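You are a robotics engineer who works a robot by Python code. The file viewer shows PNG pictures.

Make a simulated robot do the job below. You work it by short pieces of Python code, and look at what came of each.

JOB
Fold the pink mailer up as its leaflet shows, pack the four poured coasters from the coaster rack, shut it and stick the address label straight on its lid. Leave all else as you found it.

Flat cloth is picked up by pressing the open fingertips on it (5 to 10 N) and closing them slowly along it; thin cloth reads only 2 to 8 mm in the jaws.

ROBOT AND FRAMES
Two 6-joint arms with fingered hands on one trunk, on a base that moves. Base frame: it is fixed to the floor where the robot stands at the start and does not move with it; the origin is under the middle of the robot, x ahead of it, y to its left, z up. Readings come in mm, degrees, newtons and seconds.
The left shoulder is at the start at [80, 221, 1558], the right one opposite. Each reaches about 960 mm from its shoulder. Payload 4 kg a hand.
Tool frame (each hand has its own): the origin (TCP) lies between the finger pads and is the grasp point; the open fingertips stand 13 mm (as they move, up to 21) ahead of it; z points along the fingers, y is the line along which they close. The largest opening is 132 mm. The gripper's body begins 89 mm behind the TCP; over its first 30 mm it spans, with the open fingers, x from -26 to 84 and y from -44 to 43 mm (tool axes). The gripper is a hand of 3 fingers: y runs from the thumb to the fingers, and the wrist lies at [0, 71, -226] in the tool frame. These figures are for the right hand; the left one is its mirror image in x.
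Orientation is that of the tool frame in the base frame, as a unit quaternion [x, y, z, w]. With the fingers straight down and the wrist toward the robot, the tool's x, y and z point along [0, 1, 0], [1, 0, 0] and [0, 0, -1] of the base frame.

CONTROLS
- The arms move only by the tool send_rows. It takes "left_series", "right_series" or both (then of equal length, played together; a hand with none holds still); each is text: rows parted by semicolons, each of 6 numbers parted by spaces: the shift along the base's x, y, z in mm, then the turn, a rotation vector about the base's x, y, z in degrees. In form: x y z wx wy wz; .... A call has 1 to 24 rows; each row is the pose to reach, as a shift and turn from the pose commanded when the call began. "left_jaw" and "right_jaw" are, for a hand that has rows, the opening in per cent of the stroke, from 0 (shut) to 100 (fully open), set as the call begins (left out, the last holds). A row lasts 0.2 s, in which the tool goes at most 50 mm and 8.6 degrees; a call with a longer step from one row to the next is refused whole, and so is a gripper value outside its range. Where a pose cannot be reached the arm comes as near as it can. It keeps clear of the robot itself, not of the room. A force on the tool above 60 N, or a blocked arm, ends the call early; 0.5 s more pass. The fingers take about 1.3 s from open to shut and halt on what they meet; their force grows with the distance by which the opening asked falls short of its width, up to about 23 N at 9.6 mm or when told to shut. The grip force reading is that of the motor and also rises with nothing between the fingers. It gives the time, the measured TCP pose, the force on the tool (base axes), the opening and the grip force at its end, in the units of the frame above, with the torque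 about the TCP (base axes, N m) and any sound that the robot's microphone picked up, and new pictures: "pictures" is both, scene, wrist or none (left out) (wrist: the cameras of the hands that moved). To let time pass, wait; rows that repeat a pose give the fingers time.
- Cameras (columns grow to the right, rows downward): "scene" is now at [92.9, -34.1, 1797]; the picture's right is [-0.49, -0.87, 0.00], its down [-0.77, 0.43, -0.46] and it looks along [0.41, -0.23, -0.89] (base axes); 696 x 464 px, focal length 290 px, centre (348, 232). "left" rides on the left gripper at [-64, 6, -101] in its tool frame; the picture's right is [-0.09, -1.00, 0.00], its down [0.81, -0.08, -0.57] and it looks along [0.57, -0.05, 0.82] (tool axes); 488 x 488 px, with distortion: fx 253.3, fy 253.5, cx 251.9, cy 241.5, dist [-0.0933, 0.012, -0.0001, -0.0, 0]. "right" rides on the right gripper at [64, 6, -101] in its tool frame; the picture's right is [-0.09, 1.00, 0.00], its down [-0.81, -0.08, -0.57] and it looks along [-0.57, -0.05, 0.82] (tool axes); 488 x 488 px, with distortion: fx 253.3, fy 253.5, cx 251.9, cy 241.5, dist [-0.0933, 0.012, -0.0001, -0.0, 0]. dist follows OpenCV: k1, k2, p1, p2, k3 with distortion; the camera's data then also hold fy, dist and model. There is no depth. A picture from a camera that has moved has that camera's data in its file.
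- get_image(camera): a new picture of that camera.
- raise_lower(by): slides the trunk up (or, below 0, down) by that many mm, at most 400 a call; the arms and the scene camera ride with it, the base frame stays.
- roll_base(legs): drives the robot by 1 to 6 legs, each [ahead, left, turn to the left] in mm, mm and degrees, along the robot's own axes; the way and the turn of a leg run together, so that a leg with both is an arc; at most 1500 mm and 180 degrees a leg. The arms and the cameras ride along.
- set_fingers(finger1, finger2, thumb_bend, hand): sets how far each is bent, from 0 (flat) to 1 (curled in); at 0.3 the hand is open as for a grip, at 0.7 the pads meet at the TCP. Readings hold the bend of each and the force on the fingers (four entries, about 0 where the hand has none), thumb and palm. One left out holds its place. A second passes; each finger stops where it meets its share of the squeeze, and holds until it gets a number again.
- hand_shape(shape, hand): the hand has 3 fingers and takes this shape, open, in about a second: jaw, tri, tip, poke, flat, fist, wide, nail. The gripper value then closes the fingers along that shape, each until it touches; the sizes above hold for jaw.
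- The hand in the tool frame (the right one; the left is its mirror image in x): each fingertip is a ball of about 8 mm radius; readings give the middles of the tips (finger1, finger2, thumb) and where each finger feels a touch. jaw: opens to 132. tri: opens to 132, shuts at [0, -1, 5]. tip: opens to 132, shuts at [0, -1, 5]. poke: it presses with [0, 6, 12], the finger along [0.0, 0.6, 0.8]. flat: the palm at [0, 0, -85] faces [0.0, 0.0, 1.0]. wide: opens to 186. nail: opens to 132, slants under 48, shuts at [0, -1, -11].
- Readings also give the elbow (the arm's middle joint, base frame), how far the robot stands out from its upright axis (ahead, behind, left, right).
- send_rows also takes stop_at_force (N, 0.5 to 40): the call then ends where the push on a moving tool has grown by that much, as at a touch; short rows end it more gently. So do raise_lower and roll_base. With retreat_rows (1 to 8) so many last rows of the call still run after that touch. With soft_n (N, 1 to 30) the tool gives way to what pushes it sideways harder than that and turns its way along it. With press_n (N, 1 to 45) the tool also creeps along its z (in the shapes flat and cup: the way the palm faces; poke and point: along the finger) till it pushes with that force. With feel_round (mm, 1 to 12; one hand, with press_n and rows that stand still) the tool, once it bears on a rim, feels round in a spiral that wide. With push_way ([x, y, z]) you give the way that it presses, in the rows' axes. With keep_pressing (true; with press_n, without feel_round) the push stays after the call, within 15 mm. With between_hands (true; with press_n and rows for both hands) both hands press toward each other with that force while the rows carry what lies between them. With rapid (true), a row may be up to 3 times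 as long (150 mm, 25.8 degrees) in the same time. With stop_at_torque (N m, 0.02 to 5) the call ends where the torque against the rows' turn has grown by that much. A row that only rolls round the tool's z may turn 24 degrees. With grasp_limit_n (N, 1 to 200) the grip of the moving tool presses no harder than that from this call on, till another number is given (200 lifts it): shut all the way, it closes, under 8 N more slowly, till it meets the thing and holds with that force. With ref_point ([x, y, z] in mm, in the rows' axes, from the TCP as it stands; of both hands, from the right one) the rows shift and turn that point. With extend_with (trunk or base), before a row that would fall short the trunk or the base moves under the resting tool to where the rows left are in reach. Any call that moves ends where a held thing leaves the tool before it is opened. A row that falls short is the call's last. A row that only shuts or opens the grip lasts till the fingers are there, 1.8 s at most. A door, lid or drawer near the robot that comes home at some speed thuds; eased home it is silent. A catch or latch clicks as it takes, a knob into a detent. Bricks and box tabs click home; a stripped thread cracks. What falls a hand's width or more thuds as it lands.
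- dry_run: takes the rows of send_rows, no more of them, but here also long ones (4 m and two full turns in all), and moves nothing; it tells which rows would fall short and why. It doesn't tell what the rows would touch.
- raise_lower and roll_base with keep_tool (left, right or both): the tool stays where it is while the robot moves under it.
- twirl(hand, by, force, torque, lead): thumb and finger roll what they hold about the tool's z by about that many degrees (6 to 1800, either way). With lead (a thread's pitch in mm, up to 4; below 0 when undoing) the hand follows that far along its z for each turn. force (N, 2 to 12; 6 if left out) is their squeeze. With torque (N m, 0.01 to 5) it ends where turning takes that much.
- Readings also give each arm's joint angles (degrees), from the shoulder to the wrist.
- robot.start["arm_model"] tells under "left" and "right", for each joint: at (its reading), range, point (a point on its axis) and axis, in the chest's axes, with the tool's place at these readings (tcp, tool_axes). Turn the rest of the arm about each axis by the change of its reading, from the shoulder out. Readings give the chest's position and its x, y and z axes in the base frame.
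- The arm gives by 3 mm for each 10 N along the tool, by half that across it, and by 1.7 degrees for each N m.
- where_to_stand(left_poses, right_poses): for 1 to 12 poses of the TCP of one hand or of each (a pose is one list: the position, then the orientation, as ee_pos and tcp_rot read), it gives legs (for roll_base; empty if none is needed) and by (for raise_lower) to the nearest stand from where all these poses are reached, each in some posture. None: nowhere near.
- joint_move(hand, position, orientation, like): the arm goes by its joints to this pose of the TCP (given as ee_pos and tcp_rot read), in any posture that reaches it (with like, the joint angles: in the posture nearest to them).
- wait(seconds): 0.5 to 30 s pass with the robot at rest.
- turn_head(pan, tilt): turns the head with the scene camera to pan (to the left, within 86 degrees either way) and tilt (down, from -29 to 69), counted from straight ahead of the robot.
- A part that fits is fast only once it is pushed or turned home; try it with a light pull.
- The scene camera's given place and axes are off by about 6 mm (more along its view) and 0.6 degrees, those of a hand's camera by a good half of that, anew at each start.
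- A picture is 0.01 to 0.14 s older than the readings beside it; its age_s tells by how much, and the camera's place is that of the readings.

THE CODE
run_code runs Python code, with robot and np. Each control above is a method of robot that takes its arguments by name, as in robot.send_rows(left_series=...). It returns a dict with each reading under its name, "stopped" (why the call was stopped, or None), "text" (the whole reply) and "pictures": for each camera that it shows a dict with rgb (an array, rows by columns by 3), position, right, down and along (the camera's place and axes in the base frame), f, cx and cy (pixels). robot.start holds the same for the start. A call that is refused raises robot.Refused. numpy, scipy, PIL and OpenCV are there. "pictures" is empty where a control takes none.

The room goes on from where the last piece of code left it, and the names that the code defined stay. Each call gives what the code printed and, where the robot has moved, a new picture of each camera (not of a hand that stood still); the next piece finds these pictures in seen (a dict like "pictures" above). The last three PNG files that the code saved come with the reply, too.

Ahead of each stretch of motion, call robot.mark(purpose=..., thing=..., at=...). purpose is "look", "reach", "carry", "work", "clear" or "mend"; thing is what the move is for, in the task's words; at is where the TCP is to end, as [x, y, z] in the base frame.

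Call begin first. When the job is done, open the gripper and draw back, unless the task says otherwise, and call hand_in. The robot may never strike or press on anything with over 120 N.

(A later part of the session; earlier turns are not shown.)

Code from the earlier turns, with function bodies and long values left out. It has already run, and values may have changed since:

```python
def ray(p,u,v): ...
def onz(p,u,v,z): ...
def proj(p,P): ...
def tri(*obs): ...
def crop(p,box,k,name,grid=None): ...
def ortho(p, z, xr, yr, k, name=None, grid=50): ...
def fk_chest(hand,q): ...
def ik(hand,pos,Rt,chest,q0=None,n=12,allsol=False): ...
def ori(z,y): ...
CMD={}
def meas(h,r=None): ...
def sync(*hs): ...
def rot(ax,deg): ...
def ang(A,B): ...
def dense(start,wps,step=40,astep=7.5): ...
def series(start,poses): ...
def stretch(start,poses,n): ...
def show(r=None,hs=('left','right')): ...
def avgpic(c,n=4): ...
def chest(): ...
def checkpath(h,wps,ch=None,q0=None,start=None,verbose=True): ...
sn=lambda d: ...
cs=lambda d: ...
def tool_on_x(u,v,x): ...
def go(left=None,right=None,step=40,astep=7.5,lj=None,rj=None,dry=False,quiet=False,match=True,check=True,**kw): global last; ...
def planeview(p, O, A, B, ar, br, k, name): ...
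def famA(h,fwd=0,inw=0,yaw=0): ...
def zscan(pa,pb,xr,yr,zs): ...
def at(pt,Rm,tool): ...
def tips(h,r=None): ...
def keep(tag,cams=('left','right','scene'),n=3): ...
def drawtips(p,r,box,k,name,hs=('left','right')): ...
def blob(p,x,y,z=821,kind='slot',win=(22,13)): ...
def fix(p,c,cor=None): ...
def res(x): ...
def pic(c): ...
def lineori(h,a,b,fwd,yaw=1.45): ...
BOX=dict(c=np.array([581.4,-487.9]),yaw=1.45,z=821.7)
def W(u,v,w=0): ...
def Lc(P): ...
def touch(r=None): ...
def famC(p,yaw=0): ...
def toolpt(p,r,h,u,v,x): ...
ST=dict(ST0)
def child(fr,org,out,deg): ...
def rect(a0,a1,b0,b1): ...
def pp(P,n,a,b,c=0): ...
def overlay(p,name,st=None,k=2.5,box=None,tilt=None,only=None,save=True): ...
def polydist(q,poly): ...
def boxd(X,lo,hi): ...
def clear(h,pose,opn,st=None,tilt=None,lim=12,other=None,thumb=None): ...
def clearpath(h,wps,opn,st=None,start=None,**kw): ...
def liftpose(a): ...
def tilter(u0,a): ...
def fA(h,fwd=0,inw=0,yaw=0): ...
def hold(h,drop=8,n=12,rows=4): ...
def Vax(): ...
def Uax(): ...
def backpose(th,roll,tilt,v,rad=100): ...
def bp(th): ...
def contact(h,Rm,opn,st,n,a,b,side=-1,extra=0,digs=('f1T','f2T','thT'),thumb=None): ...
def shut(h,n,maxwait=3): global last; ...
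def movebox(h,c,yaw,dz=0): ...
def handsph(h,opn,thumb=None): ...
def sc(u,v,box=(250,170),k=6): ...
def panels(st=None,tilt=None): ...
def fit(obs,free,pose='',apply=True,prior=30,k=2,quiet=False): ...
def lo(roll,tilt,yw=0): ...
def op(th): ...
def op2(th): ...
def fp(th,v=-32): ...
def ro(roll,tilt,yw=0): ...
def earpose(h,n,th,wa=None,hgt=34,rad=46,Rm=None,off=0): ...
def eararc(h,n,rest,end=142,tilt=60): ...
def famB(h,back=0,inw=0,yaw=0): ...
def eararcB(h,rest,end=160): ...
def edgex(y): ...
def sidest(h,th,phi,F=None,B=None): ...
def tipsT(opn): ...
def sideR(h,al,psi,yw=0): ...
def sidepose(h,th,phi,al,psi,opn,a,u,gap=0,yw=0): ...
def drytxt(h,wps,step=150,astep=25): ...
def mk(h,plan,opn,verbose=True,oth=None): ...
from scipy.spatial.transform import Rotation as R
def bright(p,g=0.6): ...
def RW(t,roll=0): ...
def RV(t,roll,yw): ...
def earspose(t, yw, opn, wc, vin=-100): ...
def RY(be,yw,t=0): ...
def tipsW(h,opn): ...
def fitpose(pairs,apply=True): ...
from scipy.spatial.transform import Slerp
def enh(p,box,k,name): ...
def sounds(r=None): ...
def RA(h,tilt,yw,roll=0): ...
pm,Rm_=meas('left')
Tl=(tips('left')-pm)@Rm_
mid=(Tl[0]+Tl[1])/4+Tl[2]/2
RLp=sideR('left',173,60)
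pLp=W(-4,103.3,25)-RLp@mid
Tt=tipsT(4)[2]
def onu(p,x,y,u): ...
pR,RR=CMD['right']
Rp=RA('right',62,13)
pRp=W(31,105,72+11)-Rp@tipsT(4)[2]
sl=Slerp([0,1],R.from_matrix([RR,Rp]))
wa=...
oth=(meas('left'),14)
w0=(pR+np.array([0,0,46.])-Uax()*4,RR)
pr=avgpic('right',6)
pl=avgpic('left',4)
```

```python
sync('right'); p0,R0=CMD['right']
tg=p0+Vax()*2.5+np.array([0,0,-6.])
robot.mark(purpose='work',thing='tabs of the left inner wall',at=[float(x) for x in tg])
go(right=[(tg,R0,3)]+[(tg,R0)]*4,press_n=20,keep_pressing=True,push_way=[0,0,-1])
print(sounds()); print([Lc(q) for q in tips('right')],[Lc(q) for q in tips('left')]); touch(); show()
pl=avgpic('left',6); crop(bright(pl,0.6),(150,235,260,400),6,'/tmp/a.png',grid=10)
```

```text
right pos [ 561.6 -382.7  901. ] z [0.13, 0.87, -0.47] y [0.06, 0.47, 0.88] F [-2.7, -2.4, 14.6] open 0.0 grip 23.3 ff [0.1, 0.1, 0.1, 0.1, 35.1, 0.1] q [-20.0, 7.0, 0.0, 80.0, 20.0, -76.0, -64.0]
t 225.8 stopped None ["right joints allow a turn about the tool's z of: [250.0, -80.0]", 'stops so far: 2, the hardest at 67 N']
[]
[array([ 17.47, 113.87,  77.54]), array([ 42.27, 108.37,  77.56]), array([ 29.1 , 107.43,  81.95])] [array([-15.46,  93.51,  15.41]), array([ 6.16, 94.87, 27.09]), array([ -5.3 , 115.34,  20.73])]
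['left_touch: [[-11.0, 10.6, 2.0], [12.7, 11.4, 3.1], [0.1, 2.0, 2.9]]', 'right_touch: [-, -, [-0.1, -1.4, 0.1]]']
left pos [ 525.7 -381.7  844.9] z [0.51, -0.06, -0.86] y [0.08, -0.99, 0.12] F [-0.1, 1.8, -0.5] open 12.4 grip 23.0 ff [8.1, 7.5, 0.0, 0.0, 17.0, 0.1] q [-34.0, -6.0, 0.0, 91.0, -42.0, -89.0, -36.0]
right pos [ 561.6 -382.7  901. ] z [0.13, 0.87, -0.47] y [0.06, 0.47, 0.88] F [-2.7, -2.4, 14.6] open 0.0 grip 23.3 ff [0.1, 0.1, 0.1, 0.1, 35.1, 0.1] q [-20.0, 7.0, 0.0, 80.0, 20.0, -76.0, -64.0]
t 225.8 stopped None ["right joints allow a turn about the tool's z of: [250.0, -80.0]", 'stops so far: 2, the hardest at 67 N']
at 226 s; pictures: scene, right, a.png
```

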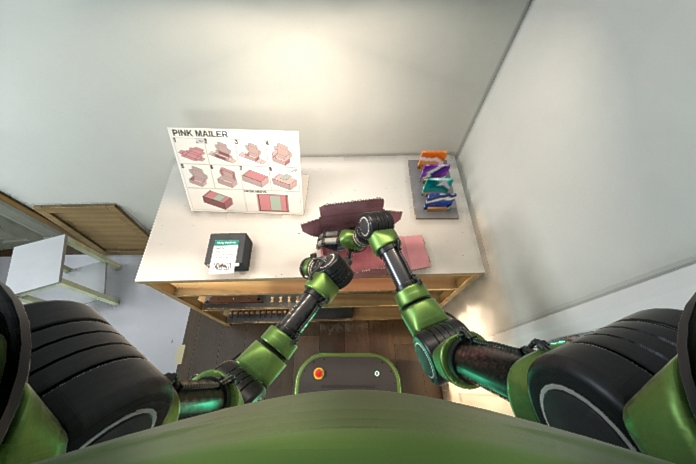

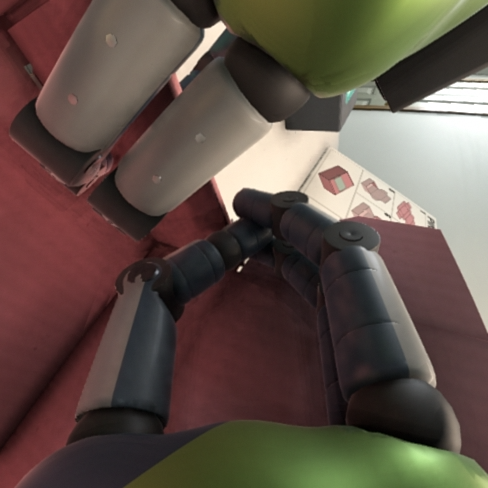

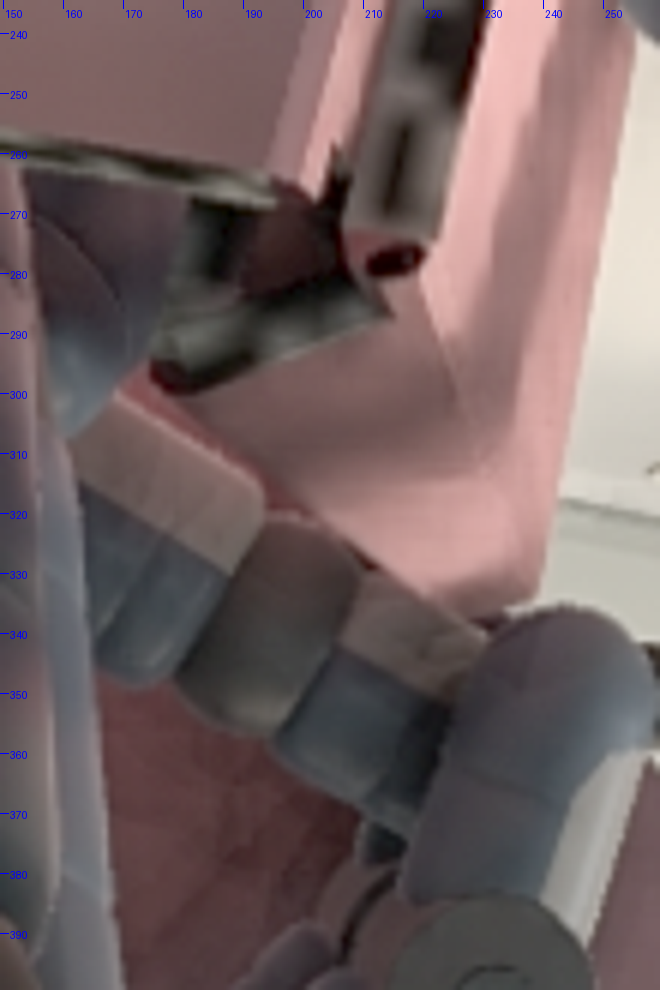

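```python
p0,R0=CMD['left']
robot.mark(purpose='work',thing='tabs of the left inner wall',at=[float(x) for x in p0])
try: go(left=[(p0+np.array([0,0,-1.]),R0),(p0+np.array([0,0,-2.]),R0),(p0+np.array([0,0,-2.]),R0),(p0+np.array([0,0,-2.]),R0)],lj=0,grasp_limit_n=10)
except RuntimeError as e: print(e)
print(sounds()); print([Lc(q) for q in tips('right')],[Lc(q) for q in tips('left')]); touch(); show()
pl=avgpic('left',6); crop(bright(pl,0.6),(150,235,260,400),6,'/tmp/a.png',grid=10)
```

```text
left pos [ 527.  -383.   844.5] z [0.51, -0.06, -0.86] y [0.08, -0.99, 0.12] F [1.6, 1.6, -0.2] open 11.2 grip 10.6 ff [2.7, 2.9, 0.0, 0.0, 7.2, 0.0] q [-34.0, -6.0, 0.0, 91.0, -42.0, -89.0, -35.0]
t 227.1 stopped None ["left joints allow a turn about the tool's z of: [110.0, -220.0]", 'stops so far: 2, the hardest at 67 N']
[]
[array([ 17.44, 114.85,  75.13]), array([ 42.23, 110.26,  76.31]), array([ 29.15, 108.75,  81.64])] [array([-14.25,  92.1 ,  14.98]), array([ 7.33, 93.47, 26.74]), array([ -3.3 , 114.36,  18.89])]
['left_touch: [[-11.4, 10.4, 2.8], [11.8, 10.9, 3.0], [0.1, 0.9, 4.0]]', 'right_touch: [-, -, [0.5, -0.2, -1.2]]']
left pos [ 527.  -383.   844.5] z [0.51, -0.06, -0.86] y [0.08, -0.99, 0.12] F [1.6, 1.6, -0.2] open 11.2 grip 10.6 ff [2.7, 2.9, 0.0, 0.0, 7.2, 0.0] q [-34.0, -6.0, 0.0, 91.0, -42.0, -89.0, -35.0]
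right pos [ 561.5 -381.7  898.6] z [0.12, 0.87, -0.47] y [0.06, 0.47, 0.88] F [-6.3, -2.5, 18.7] open 0.0 grip 23.0 ff [0.0, 0.0, 0.0, 0.0, 39.3, 0.0] q [-20.0, 7.0, 0.0, 79.0, 20.0, -76.0, -65.0]
t 227.1 stopped None ["left joints allow a turn about the tool's z of: [110.0, -220.0]", 'stops so far: 2, the hardest at 67 N']
at 227 s; pictures: scene, a.png
```

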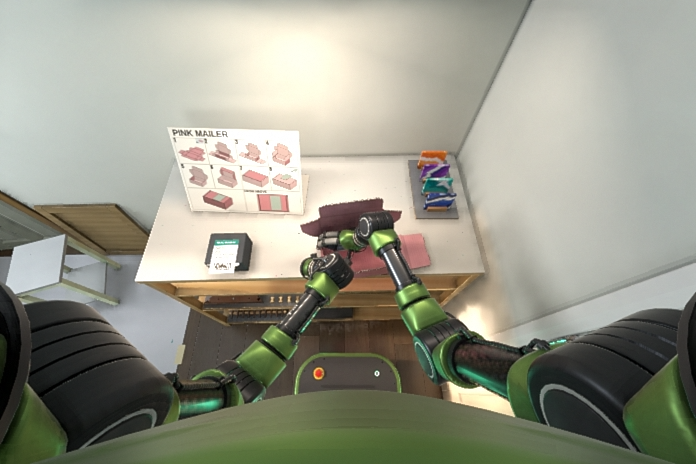

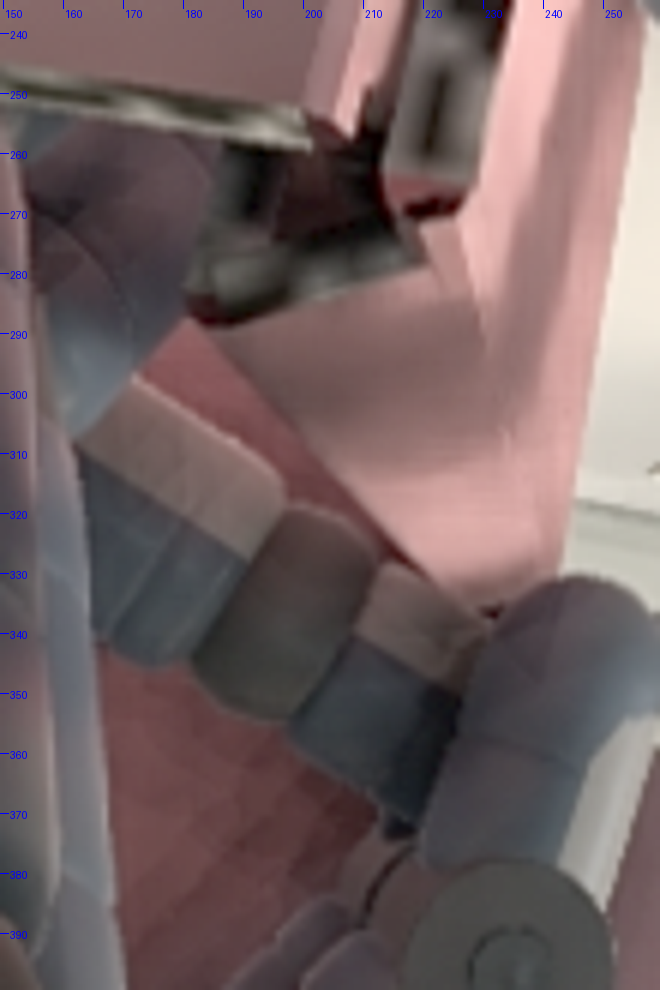

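```python
pl=avgpic('left',6)
for nm,xy,u_ in [('outer top',(220,268),-68),('strip inner corner',(182,288),-63.5),('F top',(201,259),-69)]:
    print(nm,onu(pl,*xy,u_).round(1))
oth=(meas('left'),12)
ST.update(B=91,lid=2)
for tilt,yw,u_,o in [(38,0,30,30),(42,0,30,30),(46,0,30,30),(42,6,32,30),(46,6,32,24),(50,6,32,24)]:
    Rp=RA('right',tilt,yw); Tf=(tipsT(o)[0]+tipsT(o)[1])/2
    pp_=W(u_,100.5,74+9)-Rp@Tf
    print(tilt,yw,(pp_+Rp@np.array([0,71,-226])).round(0),Lc(pp_+Rp@tipsT(o)[2]).round(0),clear('right',(pp_,Rp),o,ST,other=oth,lim=25),end=' ')
    checkpath('right',[(pp_,Rp)])
```

```text
outer top [-68.  101.6  68.1]
strip inner corner [-63.5  95.   72. ]
F top [-69.   98.2  67.5]
38 0 [ 572. -493. 1117.] [30. 64. 54.] {'B': (18, 'f2T'), 'eBL': (10, 'f2T'), 'lid': (-12, 'body'), 'tuck': (-16, 'wrist'), 'wL': (9, 'f21'), 'oL': (6, 'f1T'), 'sL': (0, 'f1T'), 'iL': (1, 'f1T'), 'other': (20, 'thT')} right worst 0.0 end q [-25.  15.   0.  77.  -2. -92. -70.] min [-25.   9.   0.  77.  -2. -92. -70.] max [-21.  15.   0.  79.  14. -81. -66.]
42 0 [ 573. -508. 1109.] [30. 66. 52.] {'B': (18, 'f2T'), 'eBL': (10, 'f2T'), 'lid': (-11, 'body'), 'tuck': (-20, 'wrist'), 'wL': (10, 'f21'), 'oL': (6, 'f1T'), 'sL': (0, 'f1T'), 'iL': (1, 'f1T'), 'other': (19, 'thT')} right worst 0.0 end q [-23.  14.   0.  76.   2. -90. -72.] min [-23.   9.   0.  76.   2. -90. -72.] max [-21.  14.   0.  79.  15. -80. -66.]
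46 0 [ 574. -522. 1100.] [30. 68. 50.] {'B': (18, 'f2T'), 'eBL': (10, 'f2T'), 'lid': (-11, 'body'), 'tuck': (-26, 'wrist'), 'wL': (11, 'f21'), 'oL': (6, 'f2T'), 'sL': (0, 'f2T'), 'iL': (1, 'f1T'), 'other': (17, 'thT')} right worst 0.0 end q [-21.  14.   0.  75.   6. -88. -74.] min [-21.  10.   0.  75.   6. -88. -74.] max [-20.  14.   0.  78.  15. -81. -68.]
42 6 [ 563. -508. 1109.] [28. 66. 52.] {'B': (17, 'f2T'), 'eBL': (10, 'f2T'), 'lid': (-1, 'body'), 'tuck': (-13, 'wrist'), 'wL': (9, 'f21'), 'oL': (5, 'f1T'), 'sL': (0, 'f1T'), 'iL': (1, 'f2T'), 'other': (17, 'thT')} right worst 0.0 end q [-24.  13.   0.  78.   2. -91. -65.] min [-24.   9.   0.  78.   2. -91. -65.] max [-21.  13.   0.  79.  14. -82. -64.]
46 6 [ 562. -520. 1102.] [29. 72. 54.] {'B': (17, 'f2T'), 'eBL': (10, 'f2T'), 'lid': (0, 'body'), 'tuck': (-16, 'wrist'), 'wL': (10, 'f22'), 'oL': (5, 'f1T'), 'sL': (0, 'f1T'), 'iL': (1, 'f2T'), 'other': (16, 'thT')} right worst 0.0 end q [-22.  12.   0.  78.   6. -88. -67.] min [-22.   9.   0.  78.   6. -88. -67.] max [-21.  12.   0.  79.  15. -81. -65.]
50 6 [ 562. -533. 1093.] [29. 74. 52.] {'B': (17, 'f2T'), 'eBL': (10, 'f2T'), 'lid': (-1, 'body'), 'tuck': (-19, 'wrist'), 'wL': (10, 'f22'), 'oL': (5, 'f1T'), 'sL': (0, 'f1T'), 'iL': (1, 'f2T'), 'other': (15, 'thT')} right worst 0.0 end q [-21.  11.   0.  78.   9. -85. -69.] min [-21.   9.   0.  78.   9. -85. -69.] max [-20.  11.   0.  78.  15. -81. -67.]
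at 227 s; pictures: none, as the robot has not moved
```

```python
psn=avgpic('scene',5); pr=avgpic('right',4)
overlay(psn,'/tmp/ovs.png',k=6,box=(250,170,450,320)); overlay(bright(pr,0.6),'/tmp/ovr.png',k=2); overlay(bright(pl,0.7),'/tmp/ovl.png',k=2)
```

```text
at 227 s; pictures: ovs.png, ovr.png, ovl.png
```

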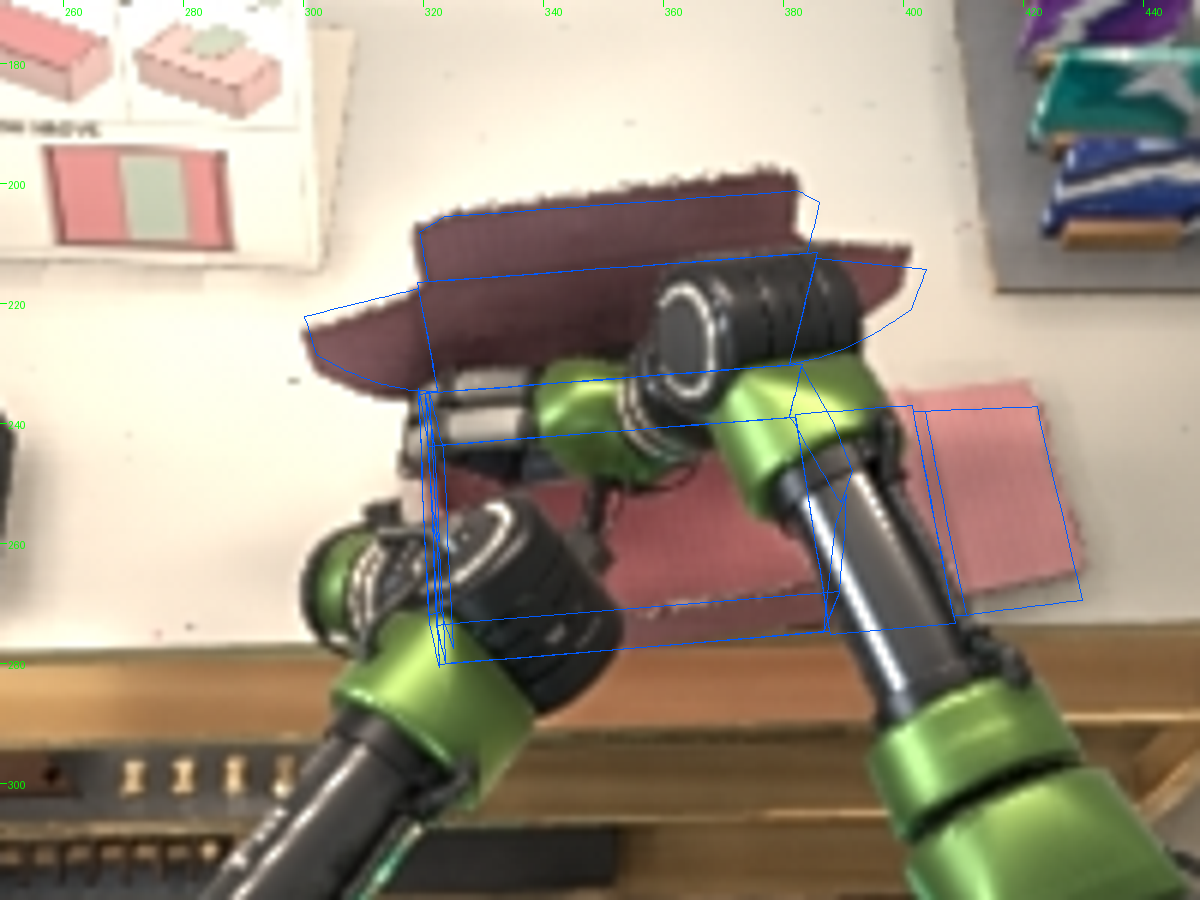

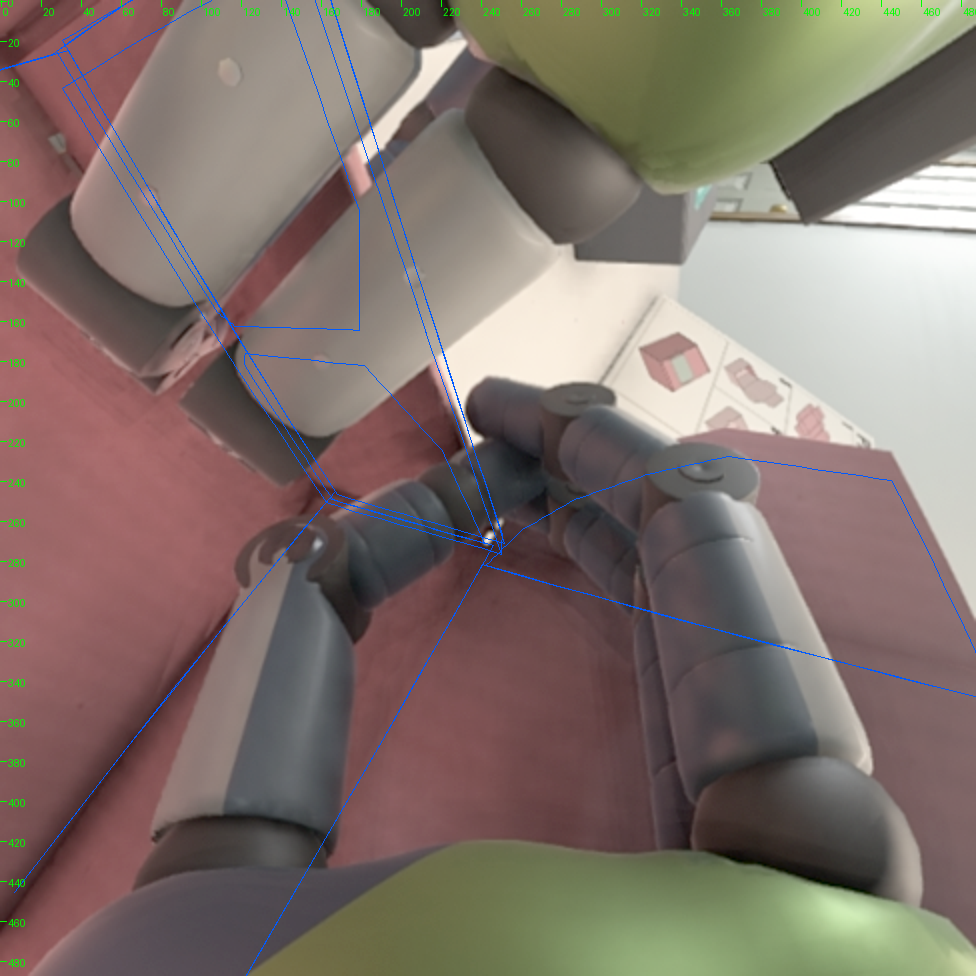

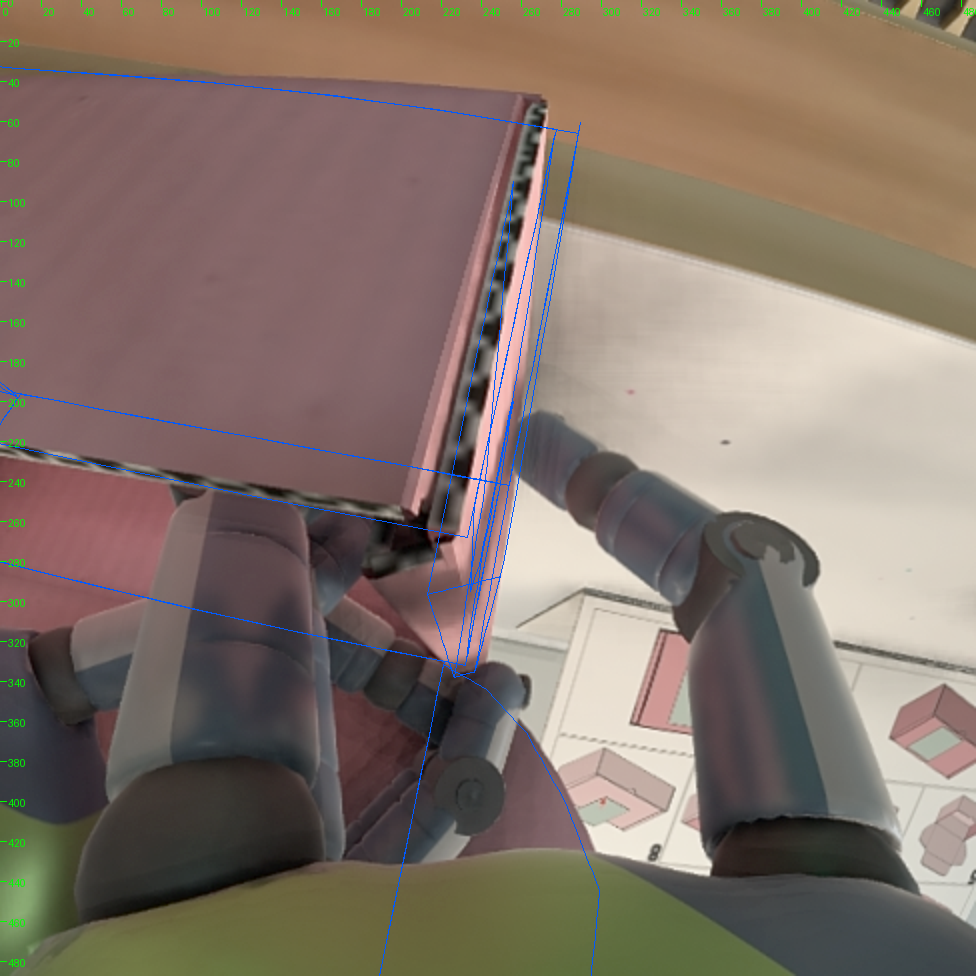

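```python
fitpose([((60.5,-250),onz(psn,421.7,233.7,822.5)),((-60.5,-250),onz(psn,431,264.7,822.5)),((-68,107.5),onz(pl,270.5,51,820.5)),((-68,107.5),onz(pl,270.5,51,820.5)),((64,101),onz(pr,244,268,822.5+71))])
print([Lc(q) for q in tips('left')],[Lc(q) for q in tips('right')])
ST.update(B=90,lid=2)
overlay(psn,'/tmp/ovs.png',k=6,box=(250,170,450,320)); overlay(bright(pl,0.7),'/tmp/ovl.png',k=2)
print('now',clear('right',meas('right'),2,ST,other=oth,lim=25))
for tilt,yw,rl,u_,o in [(40,12,0,28,26),(40,16,0,28,26),(44,14,0,28,26),(40,0,-12,28,26),(40,0,-16,28,26),(44,4,-12,28,26),(48,6,-10,28,24)]:
    Rp=RA('right',tilt,yw,rl); Tf=(tipsT(o)[0]+tipsT(o)[1])/2
    pp_=W(u_,100.5,74+9)-Rp@Tf
    print(tilt,yw,rl,[Lc(pp_+Rp@q).round(0).tolist() for q in tipsT(o)],clear('right',(pp_,Rp),o,ST,other=oth,lim=20))
```

```text
pose [ 543.9 -495.7] 7.89 res [[0.7, 0.7], [-1.3, 0.9], [-2.7, -1.3], [-2.7, -1.3], [6.0, 0.9]]
[array([-11.15,  96.49,  14.98]), array([10.47, 96.71, 26.74]), array([  0.96, 118.13,  18.89])] [array([ 21.7 , 117.53,  75.13]), array([ 46.22, 111.63,  76.31]), array([ 33.07, 110.81,  81.64])]
now {'B': (16, 'f2T'), 'eBL': (-7, 'th2'), 'lid': (12, 'f21'), 'tuck': (13, 'wrist'), 'wL': (10, 'f2T'), 'oL': (-7, 'thT'), 'sL': (-6, 'thT'), 'iL': (-7, 'th2'), 'other': (10, 'th1')}
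40 12 0 [[16.0, 103.0, 83.0], [40.0, 98.0, 83.0], [21.0, 68.0, 56.0]] {'eBL': (11, 'f2T'), 'lid': (14, 'f21'), 'tuck': (6, 'wrist'), 'wL': (16, 'f22'), 'oL': (5, 'f1T'), 'sL': (0, 'f1T'), 'iL': (1, 'f2T'), 'other': (11, 'thT')}
40 16 0 [[16.0, 104.0, 83.0], [40.0, 97.0, 83.0], [19.0, 69.0, 56.0]] {'eBL': (11, 'f2T'), 'lid': (16, 'f21'), 'tuck': (12, 'wrist'), 'wL': (16, 'f22'), 'oL': (4, 'f1T'), 'sL': (0, 'f1T'), 'iL': (1, 'f2T'), 'other': (9, 'thT')}
44 14 0 [[16.0, 103.0, 83.0], [40.0, 98.0, 83.0], [21.0, 70.0, 54.0]] {'eBL': (11, 'f2T'), 'lid': (16, 'f21'), 'tuck': (8, 'wrist'), 'wL': (16, 'f22'), 'oL': (5, 'f1T'), 'sL': (0, 'f1T'), 'iL': (1, 'f2T'), 'other': (9, 'thT')}
40 0 -12 [[16.0, 102.0, 81.0], [40.0, 99.0, 85.0], [28.0, 68.0, 56.0]] {'eBL': (12, 'f1T'), 'lid': (17, 'f2T'), 'wL': (17, 'f2T'), 'oL': (3, 'f1T'), 'sL': (-2, 'f1T'), 'iL': (-1, 'f1T'), 'other': (16, 'f1T')}
40 0 -16 [[16.0, 103.0, 80.0], [40.0, 98.0, 86.0], [28.0, 68.0, 56.0]] {'eBL': (11, 'f1T'), 'lid': (17, 'f2T'), 'wL': (17, 'f2T'), 'oL': (3, 'f1T'), 'sL': (-2, 'f1T'), 'iL': (-2, 'f1T'), 'other': (8, 'wrist')}
44 4 -12 [[16.0, 103.0, 81.0], [40.0, 98.0, 85.0], [26.0, 70.0, 54.0]] {'eBL': (12, 'f1T'), 'lid': (17, 'f2T'), 'wL': (17, 'f2T'), 'oL': (3, 'f1T'), 'sL': (-2, 'f1T'), 'iL': (-1, 'f1T'), 'other': (13, 'thT')}
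48 6 -10 [[16.0, 103.0, 82.0], [40.0, 98.0, 84.0], [25.0, 73.0, 53.0]] {'eBL': (12, 'f2T'), 'lid': (17, 'f2T'), 'wL': (17, 'f2T'), 'oL': (3, 'f1T'), 'sL': (-1, 'f1T'), 'iL': (0, 'f1T'), 'other': (11, 'thT')}
at 227 s; pictures: ovs.png, ovl.png
```

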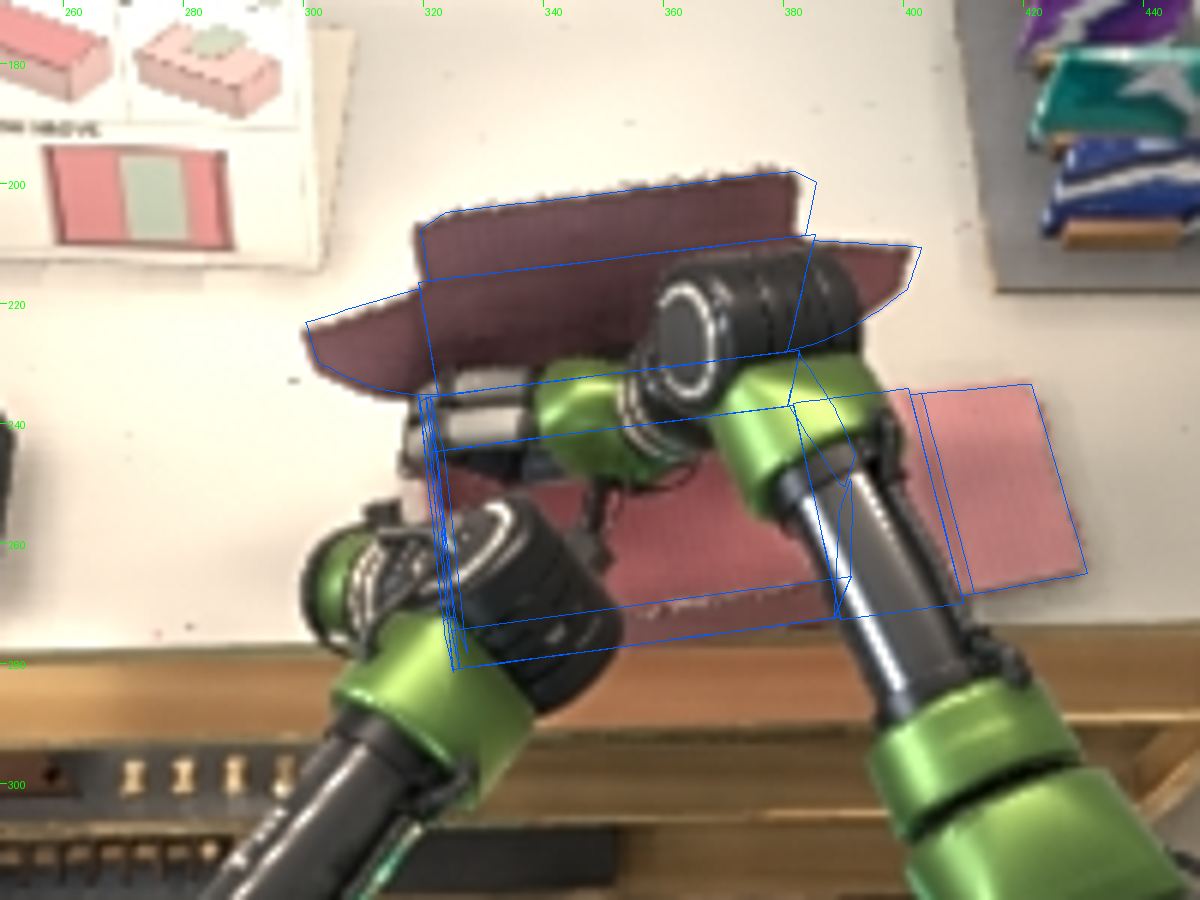

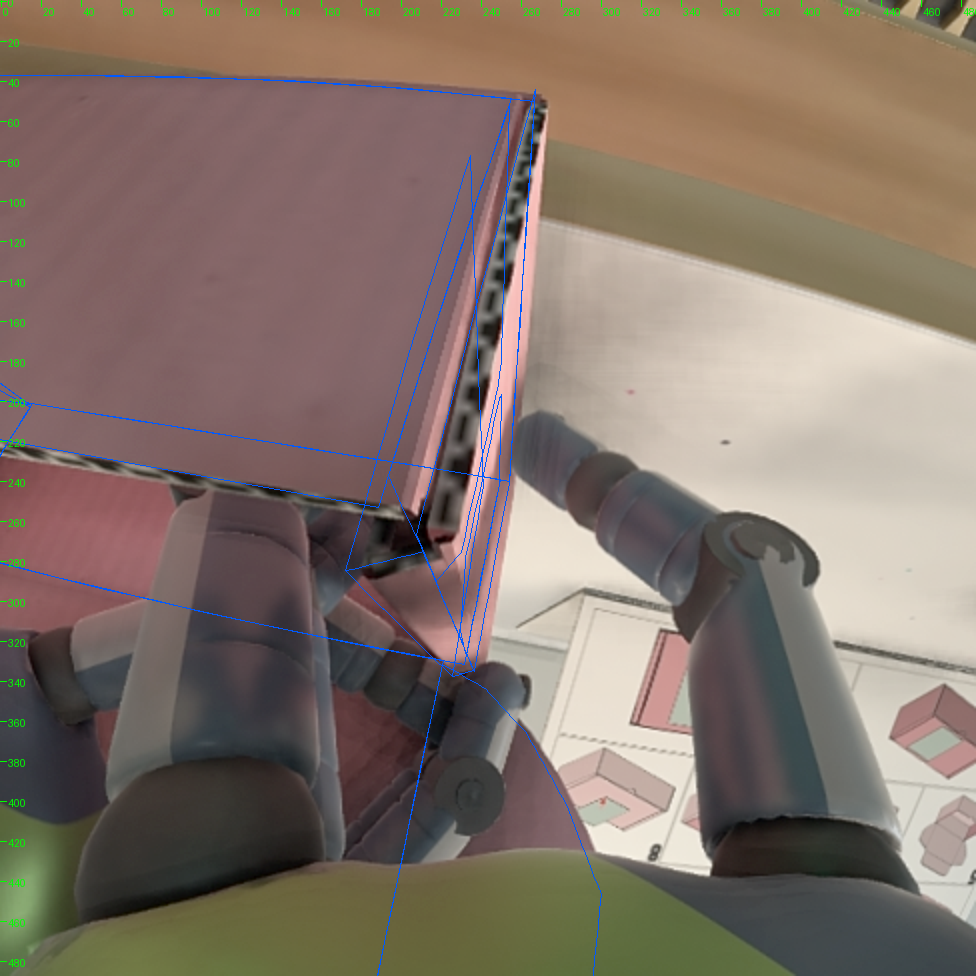

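```python
BOX['c']=BOX['c']+Vax()[:2]*2.8
o=26; Rp=RA('right',42,3,-11); Tf=tipsT(o)[0]
pRp=W(19,99.5,73+9)-Rp@Tf
print([Lc(pRp+Rp@q).round(0).tolist() for q in tipsT(o)],clear('right',(pRp,Rp),o,ST,other=oth,lim=20))
sync('right'); p0,R0=CMD['right']
sl=Slerp([0,1],R.from_matrix([R0,Rp]))
wa=[(p0+np.array([0,0,26.]),R0),(pRp+np.array([0,0,30.]),sl(0.5).as_matrix()),(pRp+np.array([0,0,14.]),Rp)]
clearpath('right',wa[1:],o,ST,start=wa[0],other=oth,lim=15); print(drytxt('right',wa))
robot.mark(purpose='mend',thing='top strip of the left double wall',at=[float(x) for x in pRp])
go(right=wa[:1],rj=3,step=13)
print([Lc(q) for q in tips('right')]); sync('right')
go(right=wa[1:],rj=14,step=14,astep=6)
print([Lc(q) for q in tips('right')],[Lc(q) for q in tips('left')]); show()
pl=avgpic('left',5); overlay(bright(pl,0.7),'/tmp/ovl.png',k=2); pr=avgpic('right',4); overlay(bright(pr,0.6),'/tmp/ovr.png',k=2)
```

```text
[[19.0, 100.0, 82.0], [42.0, 95.0, 85.0], [29.0, 65.0, 55.0]] {'eBL': (12, 'f1T'), 'lid': (14, 'f2T'), 'wL': (14, 'f2T'), 'oL': (5, 'f1T'), 'sL': (-1, 'f1T'), 'iL': (0, 'f1T'), 'other': (17, 'thT')}
right clear {'eBL': (14, 'thT', 0), 'lid': (10, 'f22', 0), 'wL': (9, 'f2T', 0), 'oL': (11, 'thT', 0), 'sL': (4, 'thT', 0), 'iL': (4, 'thT', 0)} of 6
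every row is in reach
right pos [ 561.5 -381.8  918.2] z [0.12, 0.87, -0.48] y [0.06, 0.47, 0.88] F [-0.2, -0.3, 0.6] open 6.0 grip 0.1 ff [0.0, 0.0, 0.1, 0.0, 0.1, 0.0] q [-21.0, 7.0, 0.0, 83.0, 19.0, -80.0, -63.0]
t 228.3 stopped None ["right joints allow a turn about the tool's z of: [250.0, -80.0]", 'stops so far: 2, the hardest at 67 N']
[array([ 24.09, 120.87, 103.67]), array([ 46.98, 113.27, 101.65]), array([ 32.5 , 105.05,  83.39])]
right pos [ 560.5 -411.5  910.3] z [0.14, 0.67, -0.73] y [-0.06, 0.74, 0.67] F [0.2, 0.4, 1.4] open 26.3 grip 0.1 ff [0.0, 0.0, 0.1, 0.0, 0.0, 0.0] q [-26.0, 7.0, 0.0, 89.0, -2.0, -87.0, -62.0]
t 230.0 stopped None ["right joints allow a turn about the tool's z of: [250.0, -90.0]", 'stops so far: 2, the hardest at 67 N']
[array([18.52, 98.74, 97.15]), array([41.51, 95.02, 99.64]), array([28.36, 64.31, 70.06])] [array([-9.79, 93.  , 15.22]), array([11.85, 93.18, 26.94]), array([  2.38, 114.62,  19.08])]
left pos [ 528.5 -383.5  844.7] z [0.51, -0.07, -0.86] y [0.08, -0.99, 0.13] F [-0.5, -0.2, 1.5] open 11.2 grip 10.3 ff [3.0, 4.0, 0.1, 0.1, 6.9, 0.1] q [-34.0, -7.0, 0.0, 91.0, -42.0, -89.0, -35.0]
right pos [ 560.5 -411.5  910.3] z [0.14, 0.67, -0.73] y [-0.06, 0.74, 0.67] F [0.2, 0.4, 1.4] open 26.3 grip 0.1 ff [0.0, 0.0, 0.1, 0.0, 0.0, 0.0] q [-26.0, 7.0, 0.0, 89.0, -2.0, -87.0, -62.0]
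t 230.0 stopped None ["right joints allow a turn about the tool's z of: [250.0, -90.0]", 'stops so far: 2, the hardest at 67 N']
at 230 s; pictures: scene, right, ovl.png, ovr.png
```

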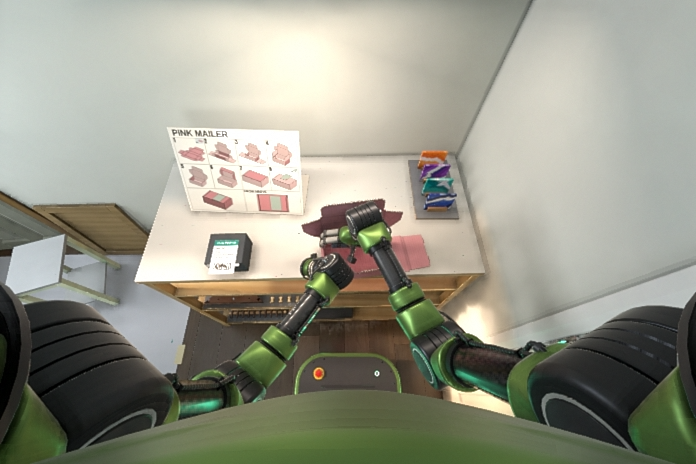

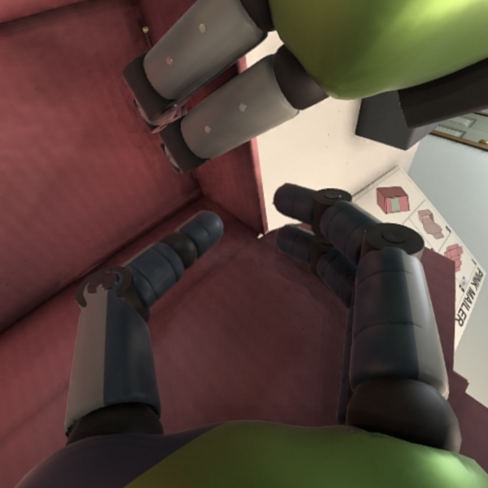

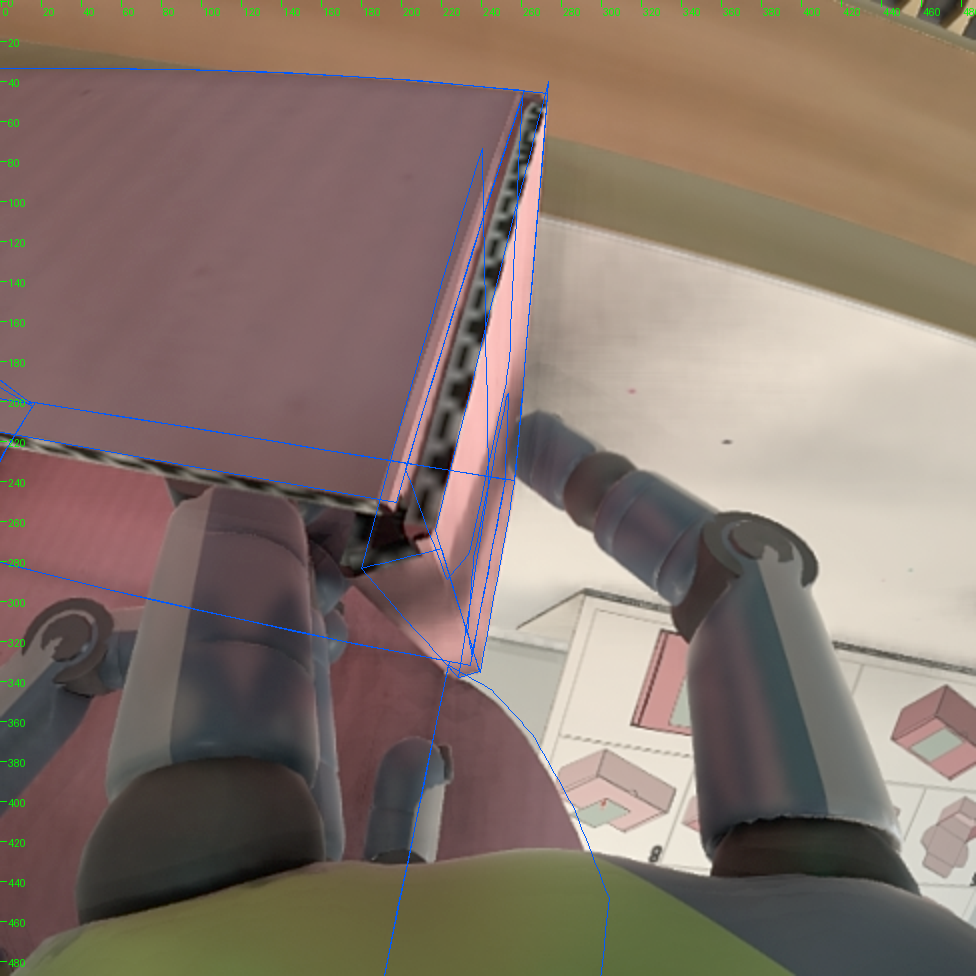

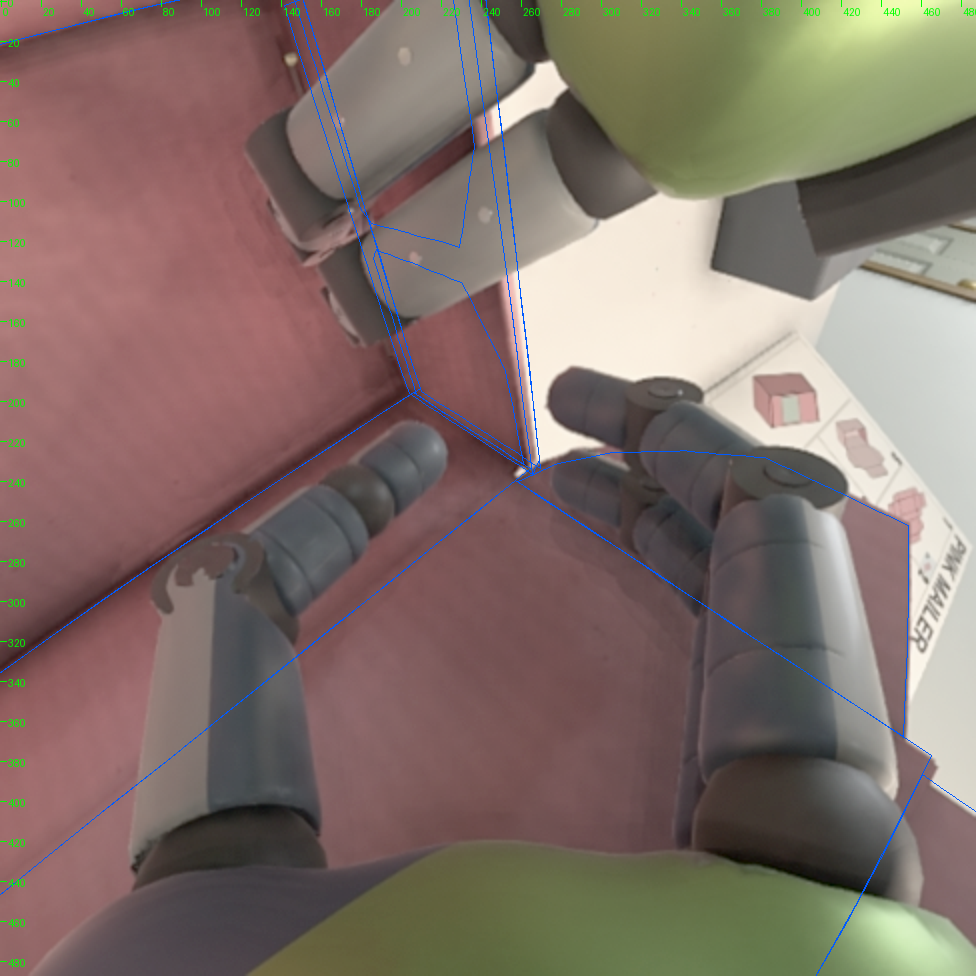

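```python
tp_=onu(pl,202.5,386,18.5); r1=onu(pl,176,288,-63.5); r2=onu(pl,226.5,339.5,63.5); print(tp_,r1,r2)
rv=r1[1]+(r2[1]-r1[1])*(18.5+63.5)/127
dv=float(np.clip(rv+0.3-tp_[1],-3,3)); print('dv',dv)
p0,R0=CMD['right']
tg=p0+Vax()*dv+np.array([0,0,-22.])
robot.mark(purpose='work',thing='tabs of the left inner wall',at=[float(x) for x in tg])
go(right=[(p0+Vax()*dv+np.array([0,0,-8.]),R0,8),(tg,R0,3)],stop_at_force=3)
print([Lc(q) for q in tips('right')]); touch()
p0=CMD['right'][0]
go(right=[(p0,R0)]*5,press_n=35,keep_pressing=True,push_way=[float(x) for x in (-0.1*Vax()+np.array([0,0,-1]))])
print(sounds()); print([Lc(q) for q in tips('right')],[Lc(q) for q in tips('left')]); touch(); show()
pl=avgpic('left',6); crop(bright(pl,0.6),(150,235,260,400),6,'/tmp/a.png',grid=10)
```

```text
[18.5  97.46 96.82] [-63.5  100.68  73.3 ] [63.5  99.97 73.4 ]
dv 3.0
right pos [ 560.3 -406.9  889.9] z [0.13, 0.67, -0.73] y [-0.06, 0.74, 0.67] F [-0.2, 0.9, 1.2] open 26.5 grip 0.0 ff [1.5, 0.0, 0.1, 0.1, 0.0, 0.0] q [-26.0, 7.0, 0.0, 85.0, -2.0, -84.0, -62.0]
t 232.2 stopped stopped in row 7 (right hand): the force on the tool changed by as much as was asked; the commanded pose now lies on the row's line, as far along as the tool got ["right joints allow a turn about the tool's z of: [250.0, -90.0]", 'stops so far: 2, the hardest at 67 N', "stopped in row 7 (right hand): the force on the tool changed by as much as was asked; the commanded pose now lies on the row's line, as far along as the tool got"]
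[array([ 19.21, 104.96,  76.86]), array([41.93, 99.65, 79.2 ]), array([28.79, 68.89, 49.65])]
['left_touch: [[-11.1, 11.4, 3.2], [11.5, 11.4, 3.3], [0.5, 1.8, 2.7]]', 'right_touch: [[12.2, 16.5, 8.1], -, -]']
right pos [ 561.3 -408.9  883.4] z [0.14, 0.69, -0.71] y [-0.07, 0.72, 0.69] F [-4.5, -2.3, 29.2] open 30.2 grip 0.1 ff [15.7, 15.2, 0.0, 0.1, 0.0, 0.0] q [-25.0, 7.0, 0.0, 84.0, -0.0, -81.0, -63.0]
t 233.8 stopped None ["right joints allow a turn about the tool's z of: [250.0, -80.0]", 'stops so far: 2, the hardest at 67 N']
[]
[array([ 19.76, 107.75,  74.84]), array([ 42.78, 101.23,  76.49]), array([29.76, 67.29, 42.77])] [array([-11.81,  92.64,  12.45]), array([ 9.18, 94.09, 25.64]), array([ -1.23, 116.03,  17.53])]
['left_touch: [[-11.8, 11.0, 4.8], [11.0, 10.6, 3.8], [-0.2, 2.3, 2.9]]', 'right_touch: [[11.8, 23.7, 8.3], [-9.1, 25.3, 12.8], -]']
left pos [ 525.7 -383.   843.4] z [0.51, -0.06, -0.86] y [0.08, -0.99, 0.12] F [3.8, 2.9, 0.1] open 10.5 grip 10.5 ff [2.6, 3.4, 0.0, 0.0, 7.6, 0.1] q [-34.0, -6.0, 0.0, 91.0, -42.0, -89.0, -35.0]
right pos [ 561.3 -408.9  883.4] z [0.14, 0.69, -0.71] y [-0.07, 0.72, 0.69] F [-4.5, -2.3, 29.2] open 30.2 grip 0.1 ff [15.7, 15.2, 0.0, 0.1, 0.0, 0.0] q [-25.0, 7.0, 0.0, 84.0, -0.0, -81.0, -63.0]
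t 233.8 stopped None ["right joints allow a turn about the tool's z of: [250.0, -80.0]", 'stops so far: 2, the hardest at 67 N']
at 234 s; pictures: scene, right, a.png
```

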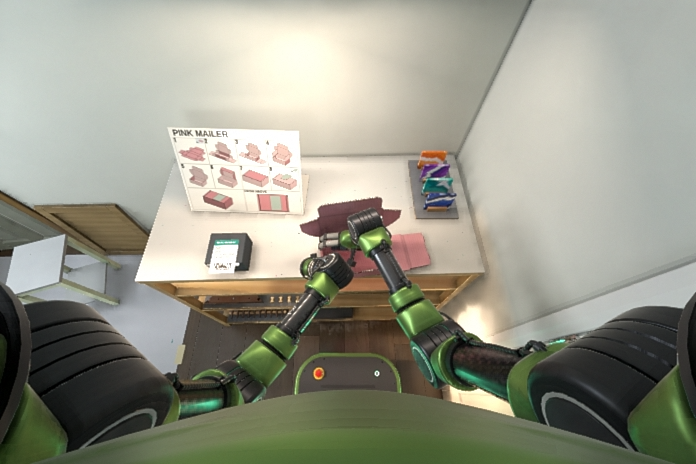

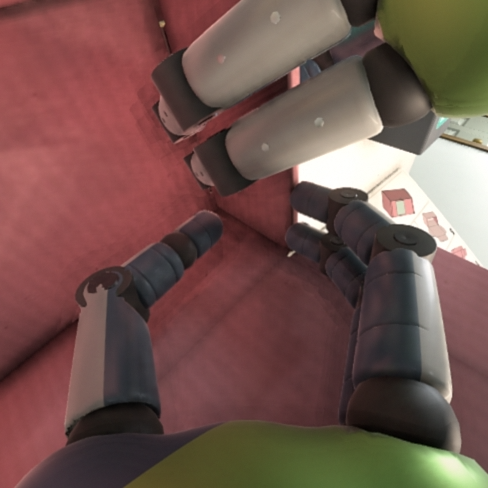

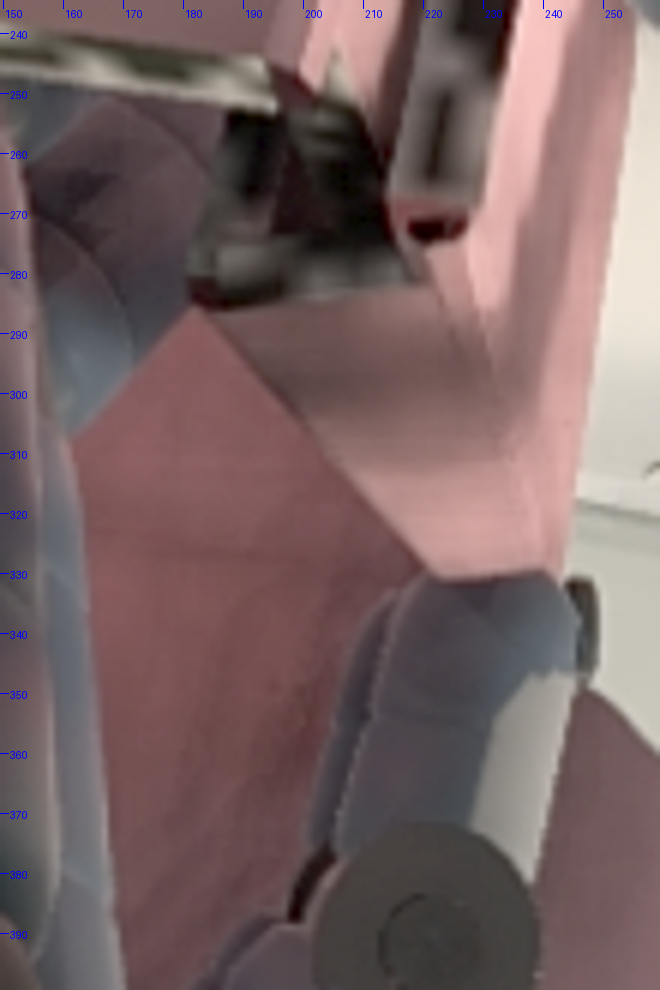

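```python
pr=avgpic('right',12)
enh(pr,(140,0,200,80),12,'/tmp/b.png'); enh(pr,(190,170,260,240),12,'/tmp/c.png')
print(proj(pr,np.array([W(-49,99.8,0),W(-22,99.8,0),W(-49,99,3),W(-49,104,0),W(47,99.8,0),W(20,99.8,0),W(64,99,0),W(-64,99,0)])).round(1))
```

```text
[[163.9  25.1]
 [181.1  86.7]
 [165.8  25.2]
 [171.7  23. ]
 [211.3 192.2]
 [201.4 158. ]
 [215.8 210.8]
 [150.9 -15.8]]
at 234 s; pictures: b.png, c.png
```

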